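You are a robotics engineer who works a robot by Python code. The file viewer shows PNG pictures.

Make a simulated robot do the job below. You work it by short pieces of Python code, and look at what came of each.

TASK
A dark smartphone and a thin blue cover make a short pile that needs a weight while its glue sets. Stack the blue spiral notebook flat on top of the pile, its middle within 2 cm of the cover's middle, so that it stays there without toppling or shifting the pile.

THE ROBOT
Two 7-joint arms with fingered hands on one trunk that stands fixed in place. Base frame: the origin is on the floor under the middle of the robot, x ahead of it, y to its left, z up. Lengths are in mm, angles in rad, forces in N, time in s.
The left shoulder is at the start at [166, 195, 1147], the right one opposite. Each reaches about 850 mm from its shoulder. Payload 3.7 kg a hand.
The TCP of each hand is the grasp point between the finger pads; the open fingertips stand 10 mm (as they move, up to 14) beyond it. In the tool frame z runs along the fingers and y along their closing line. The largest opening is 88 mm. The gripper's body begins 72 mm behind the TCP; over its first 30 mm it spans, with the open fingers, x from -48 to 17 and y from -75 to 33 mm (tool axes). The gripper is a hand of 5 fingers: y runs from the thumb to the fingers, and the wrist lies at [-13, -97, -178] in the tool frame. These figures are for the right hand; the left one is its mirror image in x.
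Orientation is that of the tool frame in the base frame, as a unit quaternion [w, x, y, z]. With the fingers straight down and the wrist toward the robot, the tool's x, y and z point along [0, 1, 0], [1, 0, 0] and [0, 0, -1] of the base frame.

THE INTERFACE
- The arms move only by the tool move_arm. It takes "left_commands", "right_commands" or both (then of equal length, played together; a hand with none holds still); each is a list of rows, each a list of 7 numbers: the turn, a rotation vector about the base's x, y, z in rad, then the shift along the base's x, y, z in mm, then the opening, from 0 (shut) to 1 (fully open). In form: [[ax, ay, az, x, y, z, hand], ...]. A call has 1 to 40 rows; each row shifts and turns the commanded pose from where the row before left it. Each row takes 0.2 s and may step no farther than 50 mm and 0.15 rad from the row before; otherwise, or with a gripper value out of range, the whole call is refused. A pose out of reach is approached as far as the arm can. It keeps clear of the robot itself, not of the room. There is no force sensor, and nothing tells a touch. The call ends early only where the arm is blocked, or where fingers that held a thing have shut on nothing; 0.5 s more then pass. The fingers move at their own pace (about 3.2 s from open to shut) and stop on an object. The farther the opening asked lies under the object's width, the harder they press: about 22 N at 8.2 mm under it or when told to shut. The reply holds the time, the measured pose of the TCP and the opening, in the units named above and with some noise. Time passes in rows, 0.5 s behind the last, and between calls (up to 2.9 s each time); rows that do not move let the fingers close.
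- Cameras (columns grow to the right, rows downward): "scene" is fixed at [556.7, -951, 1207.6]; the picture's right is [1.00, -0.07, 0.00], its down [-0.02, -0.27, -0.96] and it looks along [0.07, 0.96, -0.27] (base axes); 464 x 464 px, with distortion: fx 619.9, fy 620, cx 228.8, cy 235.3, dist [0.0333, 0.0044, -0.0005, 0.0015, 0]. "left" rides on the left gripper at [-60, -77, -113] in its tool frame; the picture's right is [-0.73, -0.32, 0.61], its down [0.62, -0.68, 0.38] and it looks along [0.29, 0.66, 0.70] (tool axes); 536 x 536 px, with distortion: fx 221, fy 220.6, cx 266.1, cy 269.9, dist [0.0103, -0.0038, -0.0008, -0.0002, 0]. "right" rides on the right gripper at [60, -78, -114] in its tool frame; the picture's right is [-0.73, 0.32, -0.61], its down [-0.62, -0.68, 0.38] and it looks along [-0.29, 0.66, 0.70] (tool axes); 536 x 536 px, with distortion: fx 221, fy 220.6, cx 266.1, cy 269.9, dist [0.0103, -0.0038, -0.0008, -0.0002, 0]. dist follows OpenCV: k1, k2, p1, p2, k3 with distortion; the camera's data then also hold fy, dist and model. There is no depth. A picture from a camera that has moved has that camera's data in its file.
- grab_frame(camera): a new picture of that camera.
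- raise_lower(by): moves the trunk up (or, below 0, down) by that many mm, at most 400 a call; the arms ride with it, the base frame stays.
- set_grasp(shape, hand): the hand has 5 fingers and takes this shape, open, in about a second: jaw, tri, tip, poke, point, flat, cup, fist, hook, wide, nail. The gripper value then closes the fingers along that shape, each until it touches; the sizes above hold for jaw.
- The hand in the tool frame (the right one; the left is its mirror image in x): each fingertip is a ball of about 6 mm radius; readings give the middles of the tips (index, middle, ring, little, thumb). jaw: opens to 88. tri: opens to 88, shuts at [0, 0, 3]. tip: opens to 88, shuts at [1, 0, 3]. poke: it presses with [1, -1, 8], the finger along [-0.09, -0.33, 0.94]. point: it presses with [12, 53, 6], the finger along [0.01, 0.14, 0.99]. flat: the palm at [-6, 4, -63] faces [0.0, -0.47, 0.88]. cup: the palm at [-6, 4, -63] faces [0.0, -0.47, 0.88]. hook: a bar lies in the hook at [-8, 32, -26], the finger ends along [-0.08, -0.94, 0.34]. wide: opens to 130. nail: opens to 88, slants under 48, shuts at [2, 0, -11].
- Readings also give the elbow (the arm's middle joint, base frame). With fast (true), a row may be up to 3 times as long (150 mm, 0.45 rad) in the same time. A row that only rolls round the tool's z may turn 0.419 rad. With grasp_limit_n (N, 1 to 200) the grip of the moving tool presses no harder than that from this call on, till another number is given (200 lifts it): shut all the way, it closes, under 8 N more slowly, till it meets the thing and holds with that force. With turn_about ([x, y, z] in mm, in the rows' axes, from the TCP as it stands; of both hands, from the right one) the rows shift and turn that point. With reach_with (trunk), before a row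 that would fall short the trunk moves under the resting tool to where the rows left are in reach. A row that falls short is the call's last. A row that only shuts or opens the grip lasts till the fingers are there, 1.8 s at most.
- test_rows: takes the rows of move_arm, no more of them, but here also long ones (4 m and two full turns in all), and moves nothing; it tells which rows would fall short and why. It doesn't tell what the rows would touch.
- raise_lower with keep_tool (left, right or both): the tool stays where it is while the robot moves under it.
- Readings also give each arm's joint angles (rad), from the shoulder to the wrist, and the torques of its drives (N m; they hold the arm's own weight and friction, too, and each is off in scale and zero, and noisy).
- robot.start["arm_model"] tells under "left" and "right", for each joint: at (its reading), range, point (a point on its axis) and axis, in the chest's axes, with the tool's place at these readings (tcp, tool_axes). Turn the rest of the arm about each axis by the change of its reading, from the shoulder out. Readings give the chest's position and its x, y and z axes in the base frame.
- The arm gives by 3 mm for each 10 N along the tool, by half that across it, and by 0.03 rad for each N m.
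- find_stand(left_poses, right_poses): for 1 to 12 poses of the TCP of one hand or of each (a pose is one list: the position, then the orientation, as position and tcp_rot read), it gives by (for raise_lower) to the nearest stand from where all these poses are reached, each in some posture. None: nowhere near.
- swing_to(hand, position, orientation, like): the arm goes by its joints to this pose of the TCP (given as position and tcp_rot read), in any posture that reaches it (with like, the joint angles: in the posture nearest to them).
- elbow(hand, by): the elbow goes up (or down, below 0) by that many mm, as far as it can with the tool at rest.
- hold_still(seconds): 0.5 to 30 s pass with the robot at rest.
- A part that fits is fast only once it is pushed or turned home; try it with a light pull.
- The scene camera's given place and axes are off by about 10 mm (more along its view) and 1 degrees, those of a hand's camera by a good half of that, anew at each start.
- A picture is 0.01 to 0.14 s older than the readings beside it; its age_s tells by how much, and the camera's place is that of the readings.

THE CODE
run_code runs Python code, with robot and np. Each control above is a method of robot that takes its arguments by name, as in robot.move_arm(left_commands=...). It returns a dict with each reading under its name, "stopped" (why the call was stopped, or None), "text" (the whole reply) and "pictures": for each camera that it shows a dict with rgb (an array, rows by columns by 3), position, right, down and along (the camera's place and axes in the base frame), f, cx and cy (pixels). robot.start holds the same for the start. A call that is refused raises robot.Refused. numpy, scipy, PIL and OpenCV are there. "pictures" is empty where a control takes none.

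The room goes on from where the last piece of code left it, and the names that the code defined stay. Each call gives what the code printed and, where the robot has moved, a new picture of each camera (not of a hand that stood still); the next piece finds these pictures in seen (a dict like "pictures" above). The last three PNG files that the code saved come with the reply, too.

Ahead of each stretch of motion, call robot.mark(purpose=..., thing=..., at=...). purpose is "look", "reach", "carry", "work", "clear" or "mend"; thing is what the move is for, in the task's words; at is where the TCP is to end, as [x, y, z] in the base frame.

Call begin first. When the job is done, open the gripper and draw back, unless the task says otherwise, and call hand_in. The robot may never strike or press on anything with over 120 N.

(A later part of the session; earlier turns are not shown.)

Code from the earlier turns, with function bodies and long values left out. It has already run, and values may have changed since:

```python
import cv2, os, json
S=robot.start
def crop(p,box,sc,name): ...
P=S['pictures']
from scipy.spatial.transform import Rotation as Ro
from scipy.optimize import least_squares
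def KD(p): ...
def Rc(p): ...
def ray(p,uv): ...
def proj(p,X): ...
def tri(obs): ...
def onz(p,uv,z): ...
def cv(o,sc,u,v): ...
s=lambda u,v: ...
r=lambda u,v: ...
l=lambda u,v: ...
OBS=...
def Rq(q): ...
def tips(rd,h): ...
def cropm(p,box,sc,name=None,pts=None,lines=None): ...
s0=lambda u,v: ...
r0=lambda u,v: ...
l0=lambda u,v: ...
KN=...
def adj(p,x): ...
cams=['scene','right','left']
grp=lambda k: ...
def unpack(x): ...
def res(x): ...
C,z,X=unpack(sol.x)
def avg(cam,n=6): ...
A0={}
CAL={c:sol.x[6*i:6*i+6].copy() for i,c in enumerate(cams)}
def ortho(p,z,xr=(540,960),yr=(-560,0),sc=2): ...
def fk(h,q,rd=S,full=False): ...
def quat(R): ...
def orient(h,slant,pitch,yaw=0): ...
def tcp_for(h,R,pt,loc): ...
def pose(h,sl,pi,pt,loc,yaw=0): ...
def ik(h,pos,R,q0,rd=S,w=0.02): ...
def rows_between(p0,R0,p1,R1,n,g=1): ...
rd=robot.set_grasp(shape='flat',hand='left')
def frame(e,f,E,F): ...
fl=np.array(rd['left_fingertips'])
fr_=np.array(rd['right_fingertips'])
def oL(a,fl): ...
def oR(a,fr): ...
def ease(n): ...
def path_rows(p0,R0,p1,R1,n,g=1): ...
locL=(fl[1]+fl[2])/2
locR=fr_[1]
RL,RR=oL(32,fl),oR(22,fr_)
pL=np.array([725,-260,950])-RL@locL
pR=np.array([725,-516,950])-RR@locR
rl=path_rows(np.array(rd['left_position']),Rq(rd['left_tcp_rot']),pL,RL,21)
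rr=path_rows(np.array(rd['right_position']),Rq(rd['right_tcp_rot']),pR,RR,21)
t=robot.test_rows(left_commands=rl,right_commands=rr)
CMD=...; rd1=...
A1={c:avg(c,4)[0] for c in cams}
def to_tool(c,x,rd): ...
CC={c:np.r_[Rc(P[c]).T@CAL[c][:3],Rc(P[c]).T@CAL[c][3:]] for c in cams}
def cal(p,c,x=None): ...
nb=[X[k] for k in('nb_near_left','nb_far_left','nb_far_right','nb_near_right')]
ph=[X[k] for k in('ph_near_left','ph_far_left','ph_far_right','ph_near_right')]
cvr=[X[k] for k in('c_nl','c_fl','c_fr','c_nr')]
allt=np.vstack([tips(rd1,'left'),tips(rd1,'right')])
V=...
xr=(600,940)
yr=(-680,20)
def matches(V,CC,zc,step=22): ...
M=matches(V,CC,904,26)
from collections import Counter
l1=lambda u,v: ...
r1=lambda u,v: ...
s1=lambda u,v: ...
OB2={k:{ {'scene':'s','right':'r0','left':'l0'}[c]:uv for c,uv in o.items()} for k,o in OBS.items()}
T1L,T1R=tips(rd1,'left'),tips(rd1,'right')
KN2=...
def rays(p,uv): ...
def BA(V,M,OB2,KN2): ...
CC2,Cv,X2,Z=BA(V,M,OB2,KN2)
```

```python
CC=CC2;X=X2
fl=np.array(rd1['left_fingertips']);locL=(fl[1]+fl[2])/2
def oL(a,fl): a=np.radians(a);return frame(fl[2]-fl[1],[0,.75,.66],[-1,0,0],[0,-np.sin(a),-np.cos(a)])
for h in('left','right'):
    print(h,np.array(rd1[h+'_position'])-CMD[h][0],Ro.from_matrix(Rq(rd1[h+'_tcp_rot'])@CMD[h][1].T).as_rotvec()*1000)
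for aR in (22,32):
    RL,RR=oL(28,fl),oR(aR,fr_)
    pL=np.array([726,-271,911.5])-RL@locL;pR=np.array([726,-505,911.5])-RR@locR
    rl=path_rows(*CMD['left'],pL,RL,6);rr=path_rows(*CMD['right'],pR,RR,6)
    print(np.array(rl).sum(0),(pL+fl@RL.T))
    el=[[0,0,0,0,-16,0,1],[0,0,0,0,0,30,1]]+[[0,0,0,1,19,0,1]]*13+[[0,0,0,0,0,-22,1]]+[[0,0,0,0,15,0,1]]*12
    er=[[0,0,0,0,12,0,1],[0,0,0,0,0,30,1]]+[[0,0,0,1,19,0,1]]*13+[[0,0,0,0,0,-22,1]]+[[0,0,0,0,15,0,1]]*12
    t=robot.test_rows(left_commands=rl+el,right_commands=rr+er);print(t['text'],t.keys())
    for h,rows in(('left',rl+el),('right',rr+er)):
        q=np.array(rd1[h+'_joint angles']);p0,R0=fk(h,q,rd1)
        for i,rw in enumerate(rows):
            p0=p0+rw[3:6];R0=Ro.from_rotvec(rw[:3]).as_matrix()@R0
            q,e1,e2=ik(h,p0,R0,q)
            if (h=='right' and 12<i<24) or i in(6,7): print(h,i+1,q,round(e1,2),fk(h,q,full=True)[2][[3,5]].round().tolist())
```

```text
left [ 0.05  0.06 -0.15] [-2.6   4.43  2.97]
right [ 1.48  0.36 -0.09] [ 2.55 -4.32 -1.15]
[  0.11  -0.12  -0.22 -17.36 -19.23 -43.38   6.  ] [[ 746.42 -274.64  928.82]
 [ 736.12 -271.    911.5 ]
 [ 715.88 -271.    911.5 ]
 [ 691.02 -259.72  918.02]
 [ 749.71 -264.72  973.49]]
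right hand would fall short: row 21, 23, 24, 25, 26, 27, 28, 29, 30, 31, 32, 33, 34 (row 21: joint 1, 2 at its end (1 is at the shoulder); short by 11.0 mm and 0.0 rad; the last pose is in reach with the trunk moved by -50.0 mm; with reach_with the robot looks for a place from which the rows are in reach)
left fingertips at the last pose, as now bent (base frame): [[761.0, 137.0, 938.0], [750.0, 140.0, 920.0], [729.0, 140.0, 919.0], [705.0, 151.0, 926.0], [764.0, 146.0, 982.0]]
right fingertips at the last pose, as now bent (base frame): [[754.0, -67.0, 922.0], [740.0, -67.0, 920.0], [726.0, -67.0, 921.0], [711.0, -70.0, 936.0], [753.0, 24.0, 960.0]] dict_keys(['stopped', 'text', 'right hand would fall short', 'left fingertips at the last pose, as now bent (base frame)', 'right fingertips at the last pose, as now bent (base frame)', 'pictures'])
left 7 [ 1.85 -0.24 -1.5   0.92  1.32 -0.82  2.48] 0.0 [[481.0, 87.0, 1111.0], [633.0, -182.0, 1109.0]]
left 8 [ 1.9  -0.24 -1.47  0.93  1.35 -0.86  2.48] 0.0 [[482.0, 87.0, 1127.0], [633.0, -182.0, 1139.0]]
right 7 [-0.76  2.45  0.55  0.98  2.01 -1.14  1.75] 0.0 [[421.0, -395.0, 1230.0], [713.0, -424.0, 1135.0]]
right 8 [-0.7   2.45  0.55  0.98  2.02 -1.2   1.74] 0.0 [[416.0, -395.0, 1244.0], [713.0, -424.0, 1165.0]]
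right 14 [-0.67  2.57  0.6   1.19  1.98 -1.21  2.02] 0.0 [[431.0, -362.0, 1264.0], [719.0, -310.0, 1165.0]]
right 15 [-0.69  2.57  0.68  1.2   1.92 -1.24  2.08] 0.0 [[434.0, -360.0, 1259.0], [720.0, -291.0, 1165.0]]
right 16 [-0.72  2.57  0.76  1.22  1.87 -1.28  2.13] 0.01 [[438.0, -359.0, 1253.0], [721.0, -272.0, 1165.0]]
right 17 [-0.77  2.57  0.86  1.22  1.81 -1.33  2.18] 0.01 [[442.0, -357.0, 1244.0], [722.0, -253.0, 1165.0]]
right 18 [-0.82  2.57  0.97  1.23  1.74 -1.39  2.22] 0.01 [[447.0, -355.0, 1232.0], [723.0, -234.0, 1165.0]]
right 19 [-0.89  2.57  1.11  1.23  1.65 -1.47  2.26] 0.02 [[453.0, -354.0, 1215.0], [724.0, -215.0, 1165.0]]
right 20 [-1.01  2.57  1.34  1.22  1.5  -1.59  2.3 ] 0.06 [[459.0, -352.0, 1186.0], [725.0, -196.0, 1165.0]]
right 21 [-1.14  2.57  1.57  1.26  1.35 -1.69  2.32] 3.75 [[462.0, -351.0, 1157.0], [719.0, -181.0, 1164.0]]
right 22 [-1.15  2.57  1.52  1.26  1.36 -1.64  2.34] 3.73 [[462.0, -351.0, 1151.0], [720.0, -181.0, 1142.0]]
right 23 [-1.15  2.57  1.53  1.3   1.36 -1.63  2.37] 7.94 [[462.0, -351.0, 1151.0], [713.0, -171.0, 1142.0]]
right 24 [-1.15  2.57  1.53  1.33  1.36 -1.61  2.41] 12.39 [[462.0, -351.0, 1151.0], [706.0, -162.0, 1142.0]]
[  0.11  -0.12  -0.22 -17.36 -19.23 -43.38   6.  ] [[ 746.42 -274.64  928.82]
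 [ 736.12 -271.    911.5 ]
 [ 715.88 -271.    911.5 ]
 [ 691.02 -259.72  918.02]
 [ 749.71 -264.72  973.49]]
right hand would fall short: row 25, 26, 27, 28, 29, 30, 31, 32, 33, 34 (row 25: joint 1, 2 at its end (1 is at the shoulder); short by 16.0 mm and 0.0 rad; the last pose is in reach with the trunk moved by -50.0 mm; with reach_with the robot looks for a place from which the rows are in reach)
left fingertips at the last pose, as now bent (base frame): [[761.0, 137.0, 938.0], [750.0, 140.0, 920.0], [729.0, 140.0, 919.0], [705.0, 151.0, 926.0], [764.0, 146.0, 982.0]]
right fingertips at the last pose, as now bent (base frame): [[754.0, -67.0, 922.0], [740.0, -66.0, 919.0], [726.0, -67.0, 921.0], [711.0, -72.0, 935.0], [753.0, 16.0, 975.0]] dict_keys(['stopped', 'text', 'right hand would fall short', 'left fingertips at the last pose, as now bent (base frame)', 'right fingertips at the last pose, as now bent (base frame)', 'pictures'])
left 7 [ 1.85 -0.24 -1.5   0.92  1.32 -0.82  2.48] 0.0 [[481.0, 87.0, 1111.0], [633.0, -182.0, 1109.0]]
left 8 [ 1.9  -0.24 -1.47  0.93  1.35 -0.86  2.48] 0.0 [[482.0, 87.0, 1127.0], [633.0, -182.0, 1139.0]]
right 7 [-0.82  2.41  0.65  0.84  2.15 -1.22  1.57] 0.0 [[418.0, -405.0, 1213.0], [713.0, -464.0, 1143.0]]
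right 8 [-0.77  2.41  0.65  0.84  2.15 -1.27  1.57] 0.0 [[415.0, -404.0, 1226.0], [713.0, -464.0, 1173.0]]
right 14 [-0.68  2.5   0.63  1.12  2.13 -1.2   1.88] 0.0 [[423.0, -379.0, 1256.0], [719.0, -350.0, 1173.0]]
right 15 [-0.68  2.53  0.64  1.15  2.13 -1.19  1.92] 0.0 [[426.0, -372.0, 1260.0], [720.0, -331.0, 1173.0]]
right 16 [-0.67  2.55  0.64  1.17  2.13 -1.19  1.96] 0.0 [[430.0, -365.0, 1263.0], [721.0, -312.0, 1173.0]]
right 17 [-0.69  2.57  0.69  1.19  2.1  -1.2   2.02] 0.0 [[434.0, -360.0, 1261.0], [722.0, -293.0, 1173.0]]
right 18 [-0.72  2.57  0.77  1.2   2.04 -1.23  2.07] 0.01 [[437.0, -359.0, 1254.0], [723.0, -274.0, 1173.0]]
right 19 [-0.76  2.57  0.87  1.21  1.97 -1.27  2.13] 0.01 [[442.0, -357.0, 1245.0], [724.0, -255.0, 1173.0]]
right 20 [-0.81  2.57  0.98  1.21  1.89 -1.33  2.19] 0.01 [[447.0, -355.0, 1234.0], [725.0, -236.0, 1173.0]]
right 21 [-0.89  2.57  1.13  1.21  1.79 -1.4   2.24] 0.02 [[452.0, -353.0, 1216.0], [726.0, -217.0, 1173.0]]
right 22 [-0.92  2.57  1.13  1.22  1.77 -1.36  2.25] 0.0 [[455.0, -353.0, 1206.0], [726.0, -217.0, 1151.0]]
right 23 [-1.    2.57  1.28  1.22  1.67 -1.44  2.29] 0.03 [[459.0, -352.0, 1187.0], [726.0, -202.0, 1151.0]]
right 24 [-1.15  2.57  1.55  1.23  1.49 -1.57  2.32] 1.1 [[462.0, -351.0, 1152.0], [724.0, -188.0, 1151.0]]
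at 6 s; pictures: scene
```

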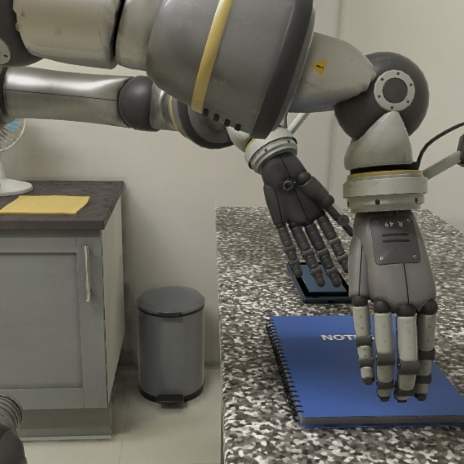

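```python
robot.mark(purpose='reach',thing='blue spiral notebook',at=[float(v) for v in CMD['right'][0]])
rd2=robot.raise_lower(by=-80,keep_tool='both');print(rd2['text'])
def sim(rd,rl,rr,show):
    for h,rows in(('left',rl),('right',rr)):
        q=np.array(rd[h+'_joint angles']);p0,R0=fk(h,q,rd)
        for i,rw in enumerate(rows):
            p0=p0+rw[3:6];R0=Ro.from_rotvec(rw[:3]).as_matrix()@R0
            q,e1,e2=ik(h,p0,R0,q,rd)
            if i+1 in show: print(h,i+1,q,round(e1,2),fk(h,q,rd,full=True)[2][[3,5]].round().tolist())
cur=lambda rd,h:(np.array(rd[h+'_position']),Rq(rd[h+'_tcp_rot']))
for aR in (22,28):
    RL,RR=oL(30,fl),oR(aR,fr_)
    pL=np.array([726,-271,911.5])-RL@locL;pR=np.array([726,-505,911.5])-RR@locR
    rl=path_rows(*cur(rd2,'left'),pL,RL,6);rr=path_rows(*cur(rd2,'right'),pR,RR,6)
    print(robot.test_rows(left_commands=rl+el,right_commands=rr+er)['text'])
    sim(rd2,rl+el,rr+er,(7,8,14,18,21,22))
```

```text
t: 7.5
left_position: [717.6, -292.4, 1029.6]
left_tcp_rot: [0.202, 0.065, 0.771, -0.601]
left_finger_gap: 0.0
left_shape: flat
left_fingertips: [[-9.0, 79.1, -17.2], [8.9, 89.0, -16.2], [27.3, 78.8, -16.7], [46.2, 64.0, -30.2], [-33.1, 47.0, -39.4]]
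left_joint angles: [2.176, -0.099, -1.22, 1.363, 1.096, -1.176, 3.012]
left_joint torques: [24.3, -0.69, 5.7, 0.84, -0.52, 0.73, -0.03]
left_elbow: [563.4, 133.4, 1050.2]
right_position: [735.0, -471.9, 974.5]
right_tcp_rot: [-0.193, 0.98, -0.03, 0.046]
right_finger_gap: 87.6
right_shape: jaw
right_fingertips: [[5.2, 49.2, 2.7], [-9.1, 50.1, 3.1], [-23.2, 50.5, -0.1], [-35.8, 48.3, -15.4], [0.1, -50.6, 1.6]]
right_joint angles: [-0.075, 2.262, 0.506, 1.264, 1.885, -1.374, 1.77]
right_joint torques: [14.51, 9.59, 5.55, -3.94, -0.1, 0.07, -0.05]
right_elbow: [403.5, -443.6, 1206.3]
trunk travel left (down, up): [-89.0, 326.0]
chest position: [216.2, -1.1, 1072.7]
chest axes: [[0.7839, -0.0001, -0.6209], [0.0, 1.0, -0.0001], [0.6209, 0.0, 0.7839]]
right hand would fall short: row 26, 27, 28, 29, 30, 31, 32, 33, 34 (row 26: joint 2 at its end (1 is at the shoulder); short by 6.0 mm and 0.0 rad; the last pose is in reach with the trunk moved by 50.0 mm; with reach_with the robot looks for a place from which the rows are in reach)
left fingertips at the last pose, as now bent (base frame): [[760.0, 138.0, 936.0], [749.0, 140.0, 918.0], [729.0, 140.0, 917.0], [704.0, 151.0, 924.0], [764.0, 148.0, 980.0]]
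right fingertips at the last pose, as now bent (base frame): [[754.0, -66.0, 921.0], [740.0, -66.0, 918.0], [726.0, -66.0, 920.0], [712.0, -69.0, 935.0], [754.0, 25.0, 958.0]]
left 7 [ 2.13 -0.15 -1.3   1.3   1.1  -1.07  2.75] 0.0 [[555.0, 115.0, 1033.0], [631.0, -176.0, 1104.0]]
left 8 [ 2.18 -0.16 -1.26  1.28  1.14 -1.11  2.73] 0.0 [[555.0, 111.0, 1050.0], [631.0, -176.0, 1134.0]]
left 14 [ 2.13  0.16 -1.21  1.62  1.2  -1.16  2.72] 0.0 [[564.0, 220.0, 1033.0], [637.0, -62.0, 1134.0]]
left 18 [ 2.09  0.37 -1.17  1.77  1.28 -1.18  2.65] 0.0 [[550.0, 288.0, 1025.0], [641.0, 14.0, 1134.0]]
left 21 [ 2.06  0.52 -1.12  1.84  1.35 -1.18  2.57] 0.0 [[532.0, 335.0, 1020.0], [644.0, 71.0, 1134.0]]
left 22 [ 2.02  0.53 -1.14  1.85  1.32 -1.14  2.57] 0.0 [[529.0, 338.0, 1008.0], [644.0, 71.0, 1112.0]]
right 7 [-0.13  2.27  0.5   1.35  1.86 -1.3   1.87] 0.0 [[411.0, -441.0, 1199.0], [712.0, -425.0, 1133.0]]
right 8 [-0.08  2.28  0.51  1.32  1.88 -1.36  1.84] 0.0 [[408.0, -438.0, 1209.0], [712.0, -425.0, 1163.0]]
right 14 [-0.09  2.43  0.57  1.5   1.94 -1.34  2.11] 0.0 [[432.0, -401.0, 1233.0], [718.0, -311.0, 1163.0]]
right 18 [-0.12  2.56  0.63  1.53  2.   -1.34  2.26] 0.0 [[454.0, -364.0, 1245.0], [722.0, -235.0, 1163.0]]
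right 21 [-0.28  2.57  0.91  1.53  1.88 -1.49  2.41] 0.01 [[480.0, -357.0, 1216.0], [725.0, -178.0, 1163.0]]
right 22 [-0.31  2.56  0.9   1.55  1.85 -1.45  2.43] 0.0 [[484.0, -359.0, 1208.0], [725.0, -178.0, 1141.0]]
right hand would fall short: row 28, 29, 30, 31, 32, 33, 34 (row 28: joint 2 at its end (1 is at the shoulder); short by 14.0 mm and 0.0 rad; the last pose is in reach with the trunk moved by 50.0 mm; with reach_with the robot looks for a place from which the rows are in reach)
left fingertips at the last pose, as now bent (base frame): [[760.0, 138.0, 936.0], [749.0, 140.0, 918.0], [729.0, 140.0, 917.0], [704.0, 151.0, 924.0], [764.0, 148.0, 980.0]]
right fingertips at the last pose, as now bent (base frame): [[754.0, -67.0, 921.0], [740.0, -66.0, 918.0], [726.0, -66.0, 920.0], [712.0, -70.0, 934.0], [754.0, 21.0, 968.0]]
left 7 [ 2.13 -0.15 -1.3   1.3   1.1  -1.07  2.75] 0.0 [[555.0, 115.0, 1033.0], [631.0, -176.0, 1104.0]]
left 8 [ 2.18 -0.16 -1.26  1.28  1.14 -1.11  2.73] 0.0 [[555.0, 111.0, 1050.0], [631.0, -176.0, 1134.0]]
left 14 [ 2.13  0.16 -1.21  1.62  1.2  -1.16  2.72] 0.0 [[564.0, 220.0, 1033.0], [637.0, -62.0, 1134.0]]
left 18 [ 2.09  0.37 -1.17  1.77  1.28 -1.18  2.65] 0.0 [[550.0, 288.0, 1025.0], [641.0, 14.0, 1134.0]]
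left 21 [ 2.06  0.52 -1.12  1.84  1.35 -1.18  2.57] 0.0 [[532.0, 335.0, 1020.0], [644.0, 71.0, 1134.0]]
left 22 [ 2.02  0.53 -1.14  1.85  1.32 -1.14  2.57] 0.0 [[529.0, 338.0, 1008.0], [644.0, 71.0, 1112.0]]
right 7 [-0.15  2.24  0.54  1.28  1.95 -1.32  1.79] 0.0 [[408.0, -448.0, 1191.0], [712.0, -449.0, 1139.0]]
right 8 [-0.11  2.25  0.55  1.25  1.97 -1.38  1.76] 0.0 [[405.0, -445.0, 1201.0], [712.0, -449.0, 1169.0]]
right 14 [-0.1   2.38  0.59  1.46  2.01 -1.34  2.05] 0.0 [[425.0, -413.0, 1225.0], [718.0, -335.0, 1169.0]]
right 18 [-0.12  2.51  0.65  1.52  2.05 -1.31  2.2 ] 0.0 [[447.0, -379.0, 1239.0], [722.0, -259.0, 1169.0]]
right 21 [-0.2   2.57  0.79  1.52  2.02 -1.36  2.33] 0.01 [[468.0, -359.0, 1232.0], [725.0, -202.0, 1169.0]]
right 22 [-0.23  2.56  0.78  1.54  2.   -1.32  2.35] 0.0 [[472.0, -361.0, 1224.0], [725.0, -202.0, 1147.0]]
at 8 s; pictures: scene
```

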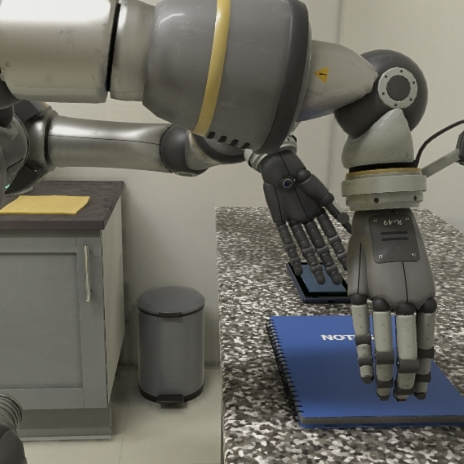

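```python
fl=np.array(rd2['left_fingertips']);locL=(fl[1]+fl[2])/2
RL,RR=oL(30,fl),oR(26,fr_)
pL=np.array([726,-269,914.5])-RL@locL;pR=np.array([726,-507,914.5])-RR@locR
rl=path_rows(*cur(rd2,'left'),pL,RL,7);rr=path_rows(*cur(rd2,'right'),pR,RR,7)
robot.mark(purpose='reach',thing='blue spiral notebook',at=[float(v) for v in pR])
rd3=robot.move_arm(left_commands=rl,right_commands=rr);print(rd3['text'])
print(tips(rd3,'left'),tips(rd3,'right'))
nb=[X[k] for k in('nb_near_left','nb_far_left','nb_far_right','nb_near_right')]
ph=[X[k] for k in('ph_near_left','ph_far_left','ph_far_right','ph_near_right')]
cvr=[X[k] for k in('c_nl','c_fl','c_fr','c_nr')]
def look(rd):
    A={c:avg(c,3)[0] for c in cams}
    allt=np.vstack([tips(rd,'left'),tips(rd,'right')])
    cropm(cal(A['scene'],'scene'),(264,250,464,464),5,'a.png',np.vstack([allt,nb]))
    cropm(cal(A['left'],'left'),(110,130,400,420),4,'b.png',np.vstack([allt,nb,ph,cvr]))
    cropm(cal(A['right'],'right'),(140,170,360,390),5,'c.png',np.vstack([allt,nb,X['N']]))
    return A
A3=look(rd3)
```

```text
t: 9.4
left_position: [701.2, -305.9, 988.2]
left_tcp_rot: [0.162, 0.192, 0.769, -0.587]
left_finger_gap: 0.0
left_shape: flat
left_fingertips: [[-9.7, 78.2, -17.4], [8.9, 89.0, -16.2], [26.7, 80.1, -16.5], [46.2, 64.0, -30.2], [-33.1, 47.0, -39.4]]
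left_joint angles: [2.272, -0.073, -1.457, 1.337, 1.316, -0.946, 2.77]
left_joint torques: [24.52, 0.62, 6.59, -0.23, -0.31, 0.61, -0.04]
left_elbow: [562.1, 140.4, 1074.0]
right_position: [738.9, -463.2, 939.3]
right_tcp_rot: [-0.224, 0.973, -0.037, 0.044]
right_finger_gap: 87.6
right_shape: jaw
right_fingertips: [[5.2, 49.2, 2.7], [-9.1, 50.1, 3.1], [-23.2, 50.5, -0.1], [-35.8, 48.3, -15.4], [0.1, -50.6, 1.6]]
right_joint angles: [-0.145, 2.241, 0.522, 1.271, 1.92, -1.316, 1.784]
right_joint torques: [15.96, 7.75, 5.49, -3.27, -0.17, 0.02, 0.03]
right_elbow: [408.8, -446.8, 1195.7]
left joints allow a turn about the tool's z of: [1.92, -1.396]
right joints allow a turn about the tool's z of: [0.873, -2.793]
trunk travel left (down, up): [-89.0, 326.0]
chest position: [216.5, -1.1, 1072.6]
chest axes: [[0.7836, 0.0, -0.6213], [0.0, 1.0, 0.0], [0.6213, 0.0, 0.7836]]
[[ 747.26 -271.63  931.49]
 [ 736.29 -268.28  913.26]
 [ 716.41 -268.22  912.37]
 [ 691.22 -256.74  920.19]
 [ 752.02 -260.21  974.53]] [[ 741.77 -506.64  915.64]
 [ 727.56 -505.96  913.9 ]
 [ 713.2  -506.41  915.62]
 [ 699.24 -509.9   929.42]
 [ 741.81 -417.13  960.09]]
at 9 s; pictures: scene, right, left, a.png, b.png, c.png
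```

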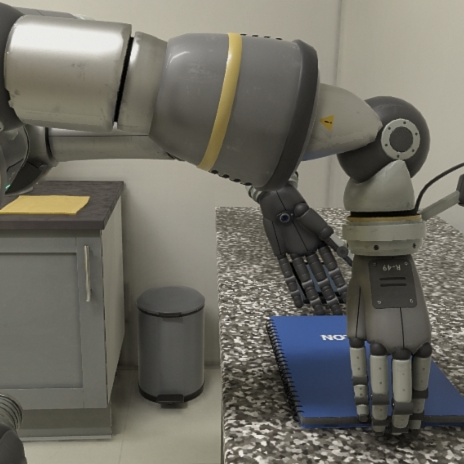

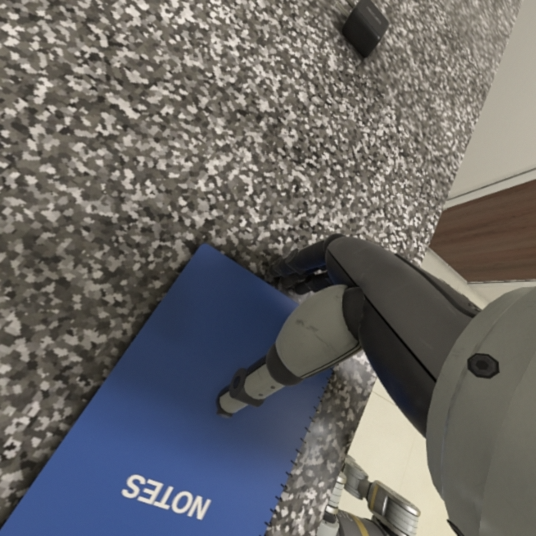

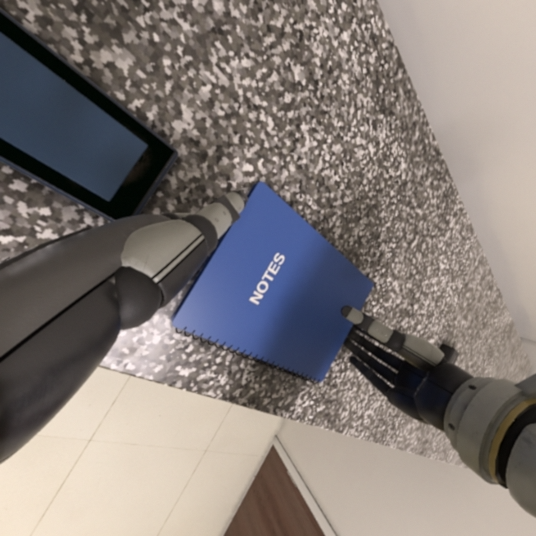

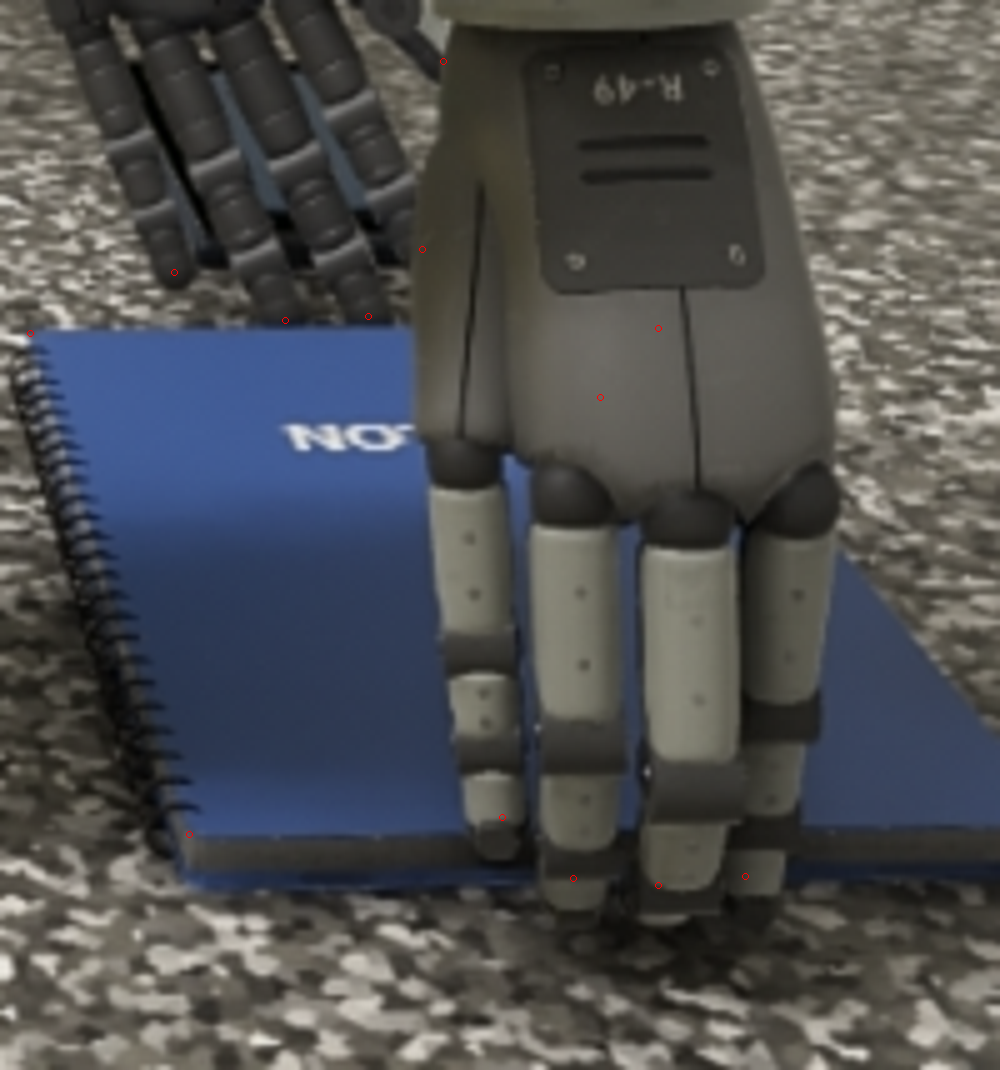

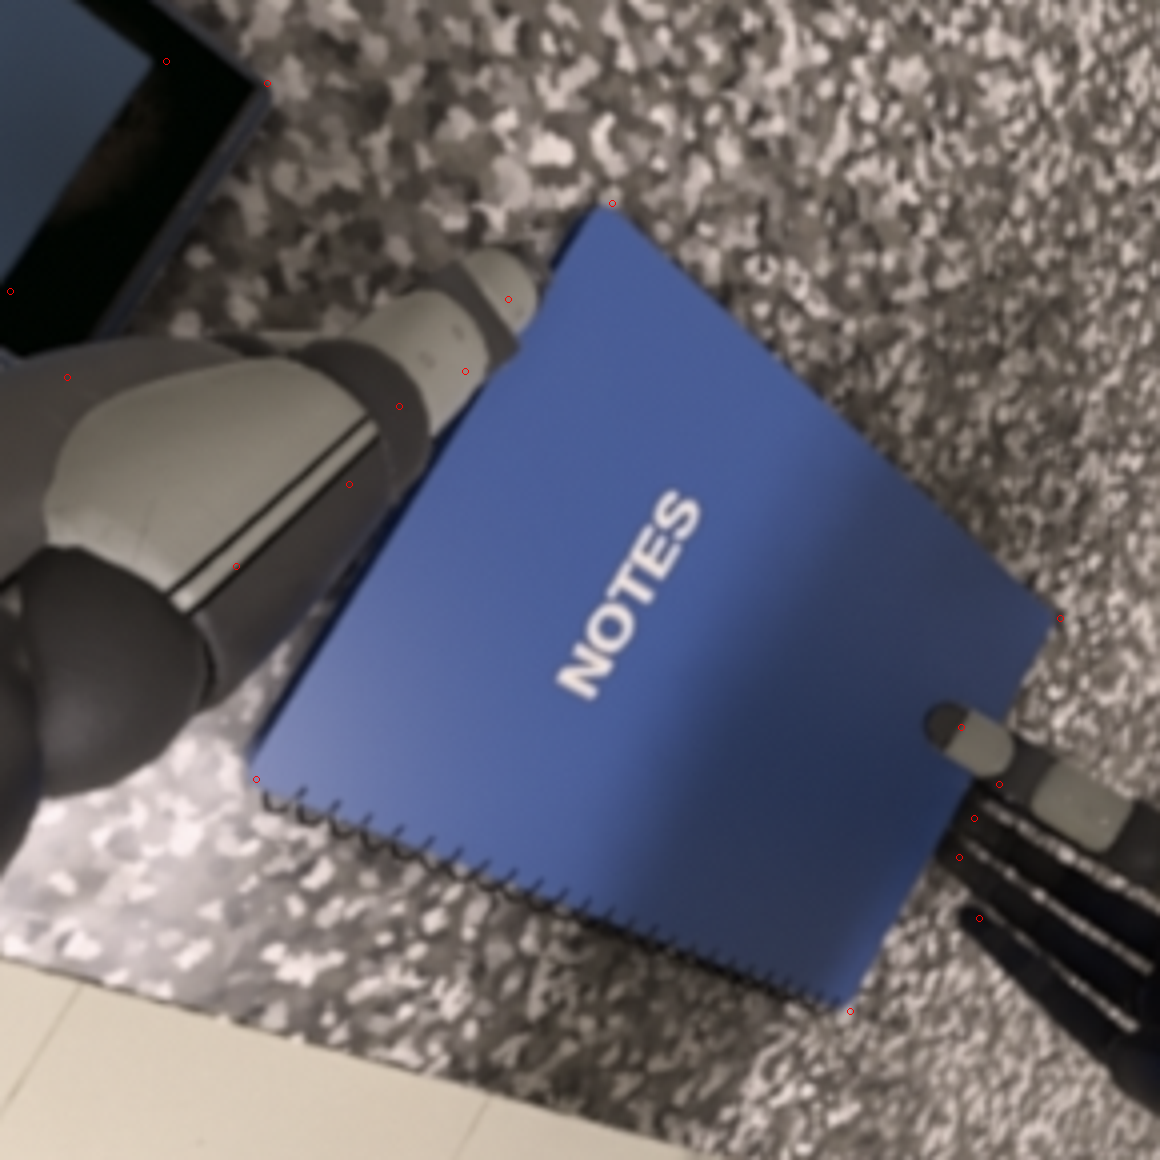

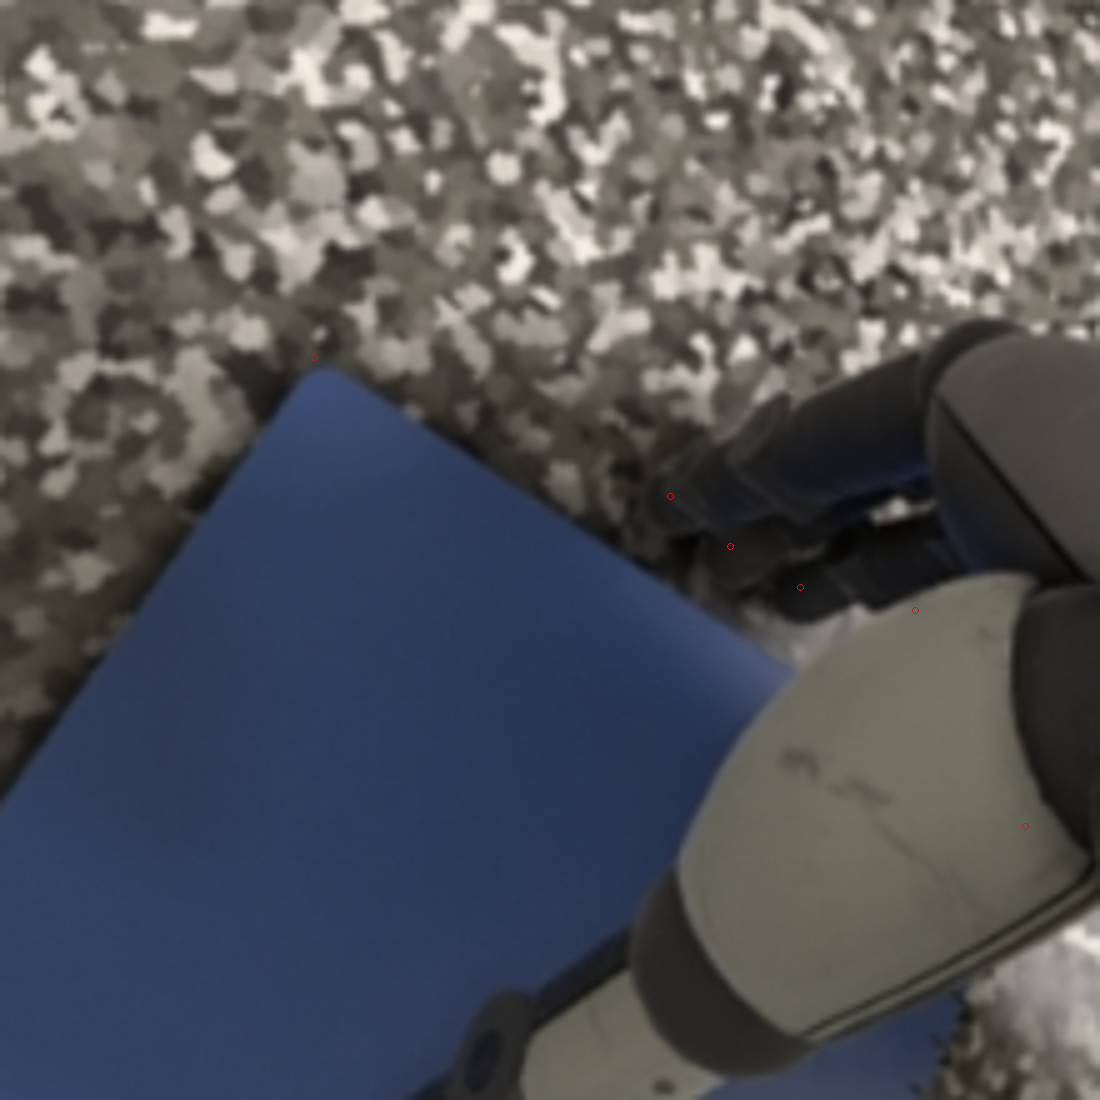

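```python
MT={}
for h in('left','right'):
    Rs=[];ps=[]
    for r_ in(S,rd1,rd3):
        p=r_['pictures'][h];R=Rq(r_[h+'_tcp_rot']);Rs.append(R.T@Rc(p));ps.append(R.T@(p['position']-np.array(r_[h+'_position'])))
    MT[h]=(np.mean(ps,0),Ro.from_matrix(Rs).mean().as_matrix());print(np.array(ps))
def tcp_from(p,h):
    R=Rc(p)@MT[h][1].T;return p['position']-R@MT[h][0],R
def settled(A,rd,h):
    p,R=tcp_from(A[h],h);return p+np.array(rd[h+'_fingertips'])@R.T
for h in('left','right'): print(h,tcp_from(A3[h],h)[0],settled(A3,rd3,h))
V3=dict(V);V3['r3']=(A3['right'],'right');V3['l3']=(A3['left'],'left')
M3=matches(V3,CC,904.4,30);print(Counter(k for m in M3 for k in m[1]))
l3=lambda u,v:cv((110,130),4,u,v);r3=lambda u,v:cv((140,170),5,u,v)
OB3={k:dict(o) for k,o in OB2.items()}
OB3['nb_near_left']['l3']=l3(244,776);OB3['nb_far_left']['l3']=l3(604,200);OB3['nb_far_right']['l3']=l3(1060,615);OB3['nb_near_right']['l3']=l3(846,1012);OB3['nb_far_right']['r3']=r3(319,360);OB3['c_fr']['l3']=l3(156,62)
CC3,Cv3,X3,Z3=BA(V3,M3,OB3,KN2)
for k in X3: print(k,X3[k])
```

```text
Traceback (most recent call last):
  File "code18", line 6, in <module>
    p=r_['pictures'][h];R=Rq(r_[h+'_tcp_rot']);Rs.append(R.T@Rc(p));ps.append(R.T@(p['position']-np.array(r_[h+'_position'])))
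      ~~~~~~~~~~~~~~^^^
KeyError: 'left'
at 9 s; pictures: none, as the robot has not moved
```

```python
MT={}
for h in('left','right'):
    p=S['pictures'][h];R=Rq(S[h+'_tcp_rot']);MT[h]=(R.T@(p['position']-np.array(S[h+'_position'])),R.T@Rc(p));print(MT[h][0])
def tcp_from(p,h):
    R=Rc(p)@MT[h][1].T;return p['position']-R@MT[h][0],R
def settled(A,rd,h):
    p,R=tcp_from(A[h],h);return p+np.array(rd[h+'_fingertips'])@R.T
for h in('left','right'): print(h,tcp_from(A3[h],h)[0],settled(A3,rd3,h))
V3=dict(V);V3['r3']=(A3['right'],'right');V3['l3']=(A3['left'],'left')
M3=matches(V3,CC,904.4,30);print(Counter(k for m in M3 for k in m[1]))
l3=lambda u,v:cv((110,130),4,u,v);r3=lambda u,v:cv((140,170),5,u,v)
OB3={k:dict(o) for k,o in OB2.items()}
OB3['nb_near_left']['l3']=l3(244,776);OB3['nb_far_left']['l3']=l3(604,200);OB3['nb_far_right']['l3']=l3(1060,615);OB3['nb_near_right']['l3']=l3(846,1012);OB3['nb_far_right']['r3']=r3(319,360);OB3['c_fr']['l3']=l3(156,62)
CC3,Cv3,X3,Z3=BA(V3,M3,OB3,KN2)
for k in X3: print(k,X3[k])
```

```text
[ -58.5  -77.3 -112.6]
[  58.98  -78.2  -113.47]
left [ 702.5  -304.11  988.29] [[ 748.57 -269.82  931.6 ]
 [ 737.61 -266.49  913.36]
 [ 717.72 -266.45  912.46]
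 [ 692.52 -254.99  920.25]
 [ 753.29 -258.38  974.64]]
right [ 738.4  -463.19  938.67] [[ 741.22 -506.69  915.11]
 [ 727.   -506.02  913.39]
 [ 712.65 -506.46  915.13]
 [ 698.71 -509.91  928.97]
 [ 741.35 -417.07  959.34]]
Counter({'r0': 86, 'l0': 85, 'l1': 67, 'l3': 60, 's': 52, 'r3': 42, 'r1': 41})
52.067844657126486 1074 z [916.31 913.38 914.44 904.46] [0.5  0.6  0.59 0.45]
scene [-0.26 -0.03 -1.12] [-1.07  2.49  6.8 ]
right [ 0.67 -0.1   0.28] [ 3.46 -5.94 -4.94]
left [ 0.41  0.57 -0.96] [4.33 1.12 7.15]
[[-0.08 -0.15  0.05 -0.    0.01 -0.01]
 [ 0.79 -0.97 -0.72 -0.03 -0.17  0.4 ]
 [-1.37 -0.64  0.1   0.15 -0.03  0.08]
 [-0.05  0.03 -0.13 -0.18  0.16  0.2 ]
 [-0.11 -0.13 -0.42 -0.92  0.16 -0.26]
 [ 0.66 -0.01  1.38  0.54 -0.08 -0.85]
 [-0.06  0.14 -0.34  0.33 -0.78  0.43]]
[[-0.37 -0.31 -1.23  0.2  -0.05  0.07 -0.14  0.23  0.22  0.74  0.2  -0.66 -0.99 -0.1   0.22  0.38  0.12  0.4   0.7   0.38  0.19 -0.42]
 [-0.43 -0.25 -0.52 -0.29 -0.05 -0.6  -0.26  0.31 -0.65 -1.63 -1.06  0.88  0.45 -0.27 -0.37  0.45  0.5   0.49  0.67  0.14 -0.26 -1.14]]
nb_near_left [ 652.94 -283.08  916.31]
nb_far_left [ 801.12 -283.29  916.31]
nb_near_right [ 652.14 -492.57  916.31]
ph_near_left [706.68 -77.37 913.38]
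ph_far_left [771.95 -77.61 913.38]
ph_far_right [ 772.93 -216.31  913.38]
ph_near_right [ 706.68 -216.02  913.38]
c_nl [715.06 -91.84 914.44]
c_fl [763.78 -91.   914.44]
c_fr [ 764.05 -201.93  914.44]
c_nr [ 714.94 -202.16  914.44]
N [ 701.37 -347.09  916.31]
nb_far_right [ 801.18 -492.64  916.31]
at 9 s; pictures: none, as the robot has not moved
```

```python
CC=CC3;X=X3
def both(dl,dr,n):
    w=np.diff(ease(n))
    return robot.move_arm(left_commands=[[0,0,0,*(np.array(dl)*a),1] for a in w],right_commands=[[0,0,0,*(np.array(dr)*a),1] for a in w])
def force(r0_,r1_,h):
    _,_,pts,axs=fk(h,r1_[h+'_joint angles'],r1_,True);c=tips(r1_,h)[1:3].mean(0)
    J=np.cross(axs,(c-pts)/1000);dt=np.array(r1_[h+'_joint torques'])-np.array(r0_[h+'_joint torques'])
    w=1/np.array([1.5,1.5,.6,.6,.15,.1,.06]);return np.linalg.lstsq(J*w[:,None],dt*w,rcond=None)[0],dt,J[:,1]
robot.mark(purpose='reach',thing='blue spiral notebook',at=[738,-452,936.5])
rd4=both([-0.5,-14,-1.3],[-0.5,11,-2.5],5);print(rd4['text'])
for h in('left','right'): print(tips(rd4,h),force(rd3,rd4,h))
A4=look(rd4)
for h in('left','right'): print(h,tcp_from(A4[h],h)[0],settled(A4,rd4,h)[:3])
```

```text
t: 10.9
left_position: [701.4, -319.1, 987.2]
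left_tcp_rot: [0.162, 0.191, 0.773, -0.583]
left_finger_gap: 0.0
left_shape: flat
left_fingertips: [[-10.8, 79.1, -18.6], [9.0, 90.3, -18.3], [28.5, 79.7, -18.0], [45.9, 64.2, -31.5], [-33.1, 47.0, -39.4]]
left_joint angles: [2.272, -0.119, -1.456, 1.283, 1.316, -0.955, 2.759]
left_joint torques: [23.88, -1.01, 5.49, -0.29, -0.13, 0.84, -0.04]
left_elbow: [559.5, 125.6, 1073.8]
right_position: [737.6, -453.5, 937.2]
right_tcp_rot: [-0.22, 0.974, -0.036, 0.043]
right_finger_gap: 87.7
right_shape: jaw
right_fingertips: [[4.6, 50.1, 1.8], [-8.1, 52.4, 3.4], [-22.9, 50.5, -0.2], [-35.8, 48.3, -15.4], [0.1, -50.6, 1.6]]
right_joint angles: [-0.138, 2.248, 0.518, 1.306, 1.911, -1.309, 1.819]
right_joint torques: [13.88, 8.9, 5.43, -1.48, 0.67, -0.06, 0.09]
right_elbow: [412.2, -444.1, 1193.2]
left joints allow a turn about the tool's z of: [1.92, -1.047]
right joints allow a turn about the tool's z of: [1.047, -2.967]
trunk travel left (down, up): [-89.0, 326.0]
chest position: [215.9, -0.8, 1072.8]
chest axes: [[0.7842, -0.0002, -0.6206], [0.0, 1.0, -0.0003], [0.6206, 0.0003, 0.7842]]
[[ 748.62 -282.77  930.9 ]
 [ 736.74 -278.18  912.05]
 [ 714.56 -279.02  911.64]
 [ 691.46 -268.    920.04]
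 [ 752.01 -273.05  973.96]] (array([ 1.06, -3.03, -3.47]), array([-0.64, -1.63, -1.1 , -0.06,  0.18,  0.23,  0.  ]), array([ 0.  ,  0.49, -0.16, -0.16, -0.04, -0.21,  0.  ]))
[[ 739.79 -498.27  914.27]
 [ 727.21 -498.53  910.98]
 [ 712.24 -497.03  914.03]
 [ 698.02 -500.36  927.78]
 [ 740.45 -407.26  957.6 ]] (array([-0.83,  3.15, -3.08]), array([-2.08,  1.15, -0.06,  1.79,  0.84, -0.08,  0.06]), array([0.  , 0.25, 0.28, 0.3 , 0.22, 0.03, 0.  ]))
left [ 702.37 -316.55  987.79] [[ 749.58 -280.28  931.44]
 [ 737.68 -275.71  912.59]
 [ 715.51 -276.56  912.18]]
right [ 737.87 -453.32  937.62] [[ 740.   -498.12  914.76]
 [ 727.41 -498.38  911.49]
 [ 712.45 -496.88  914.58]]
at 11 s; pictures: scene, right, left, a.png, b.png, c.png
```

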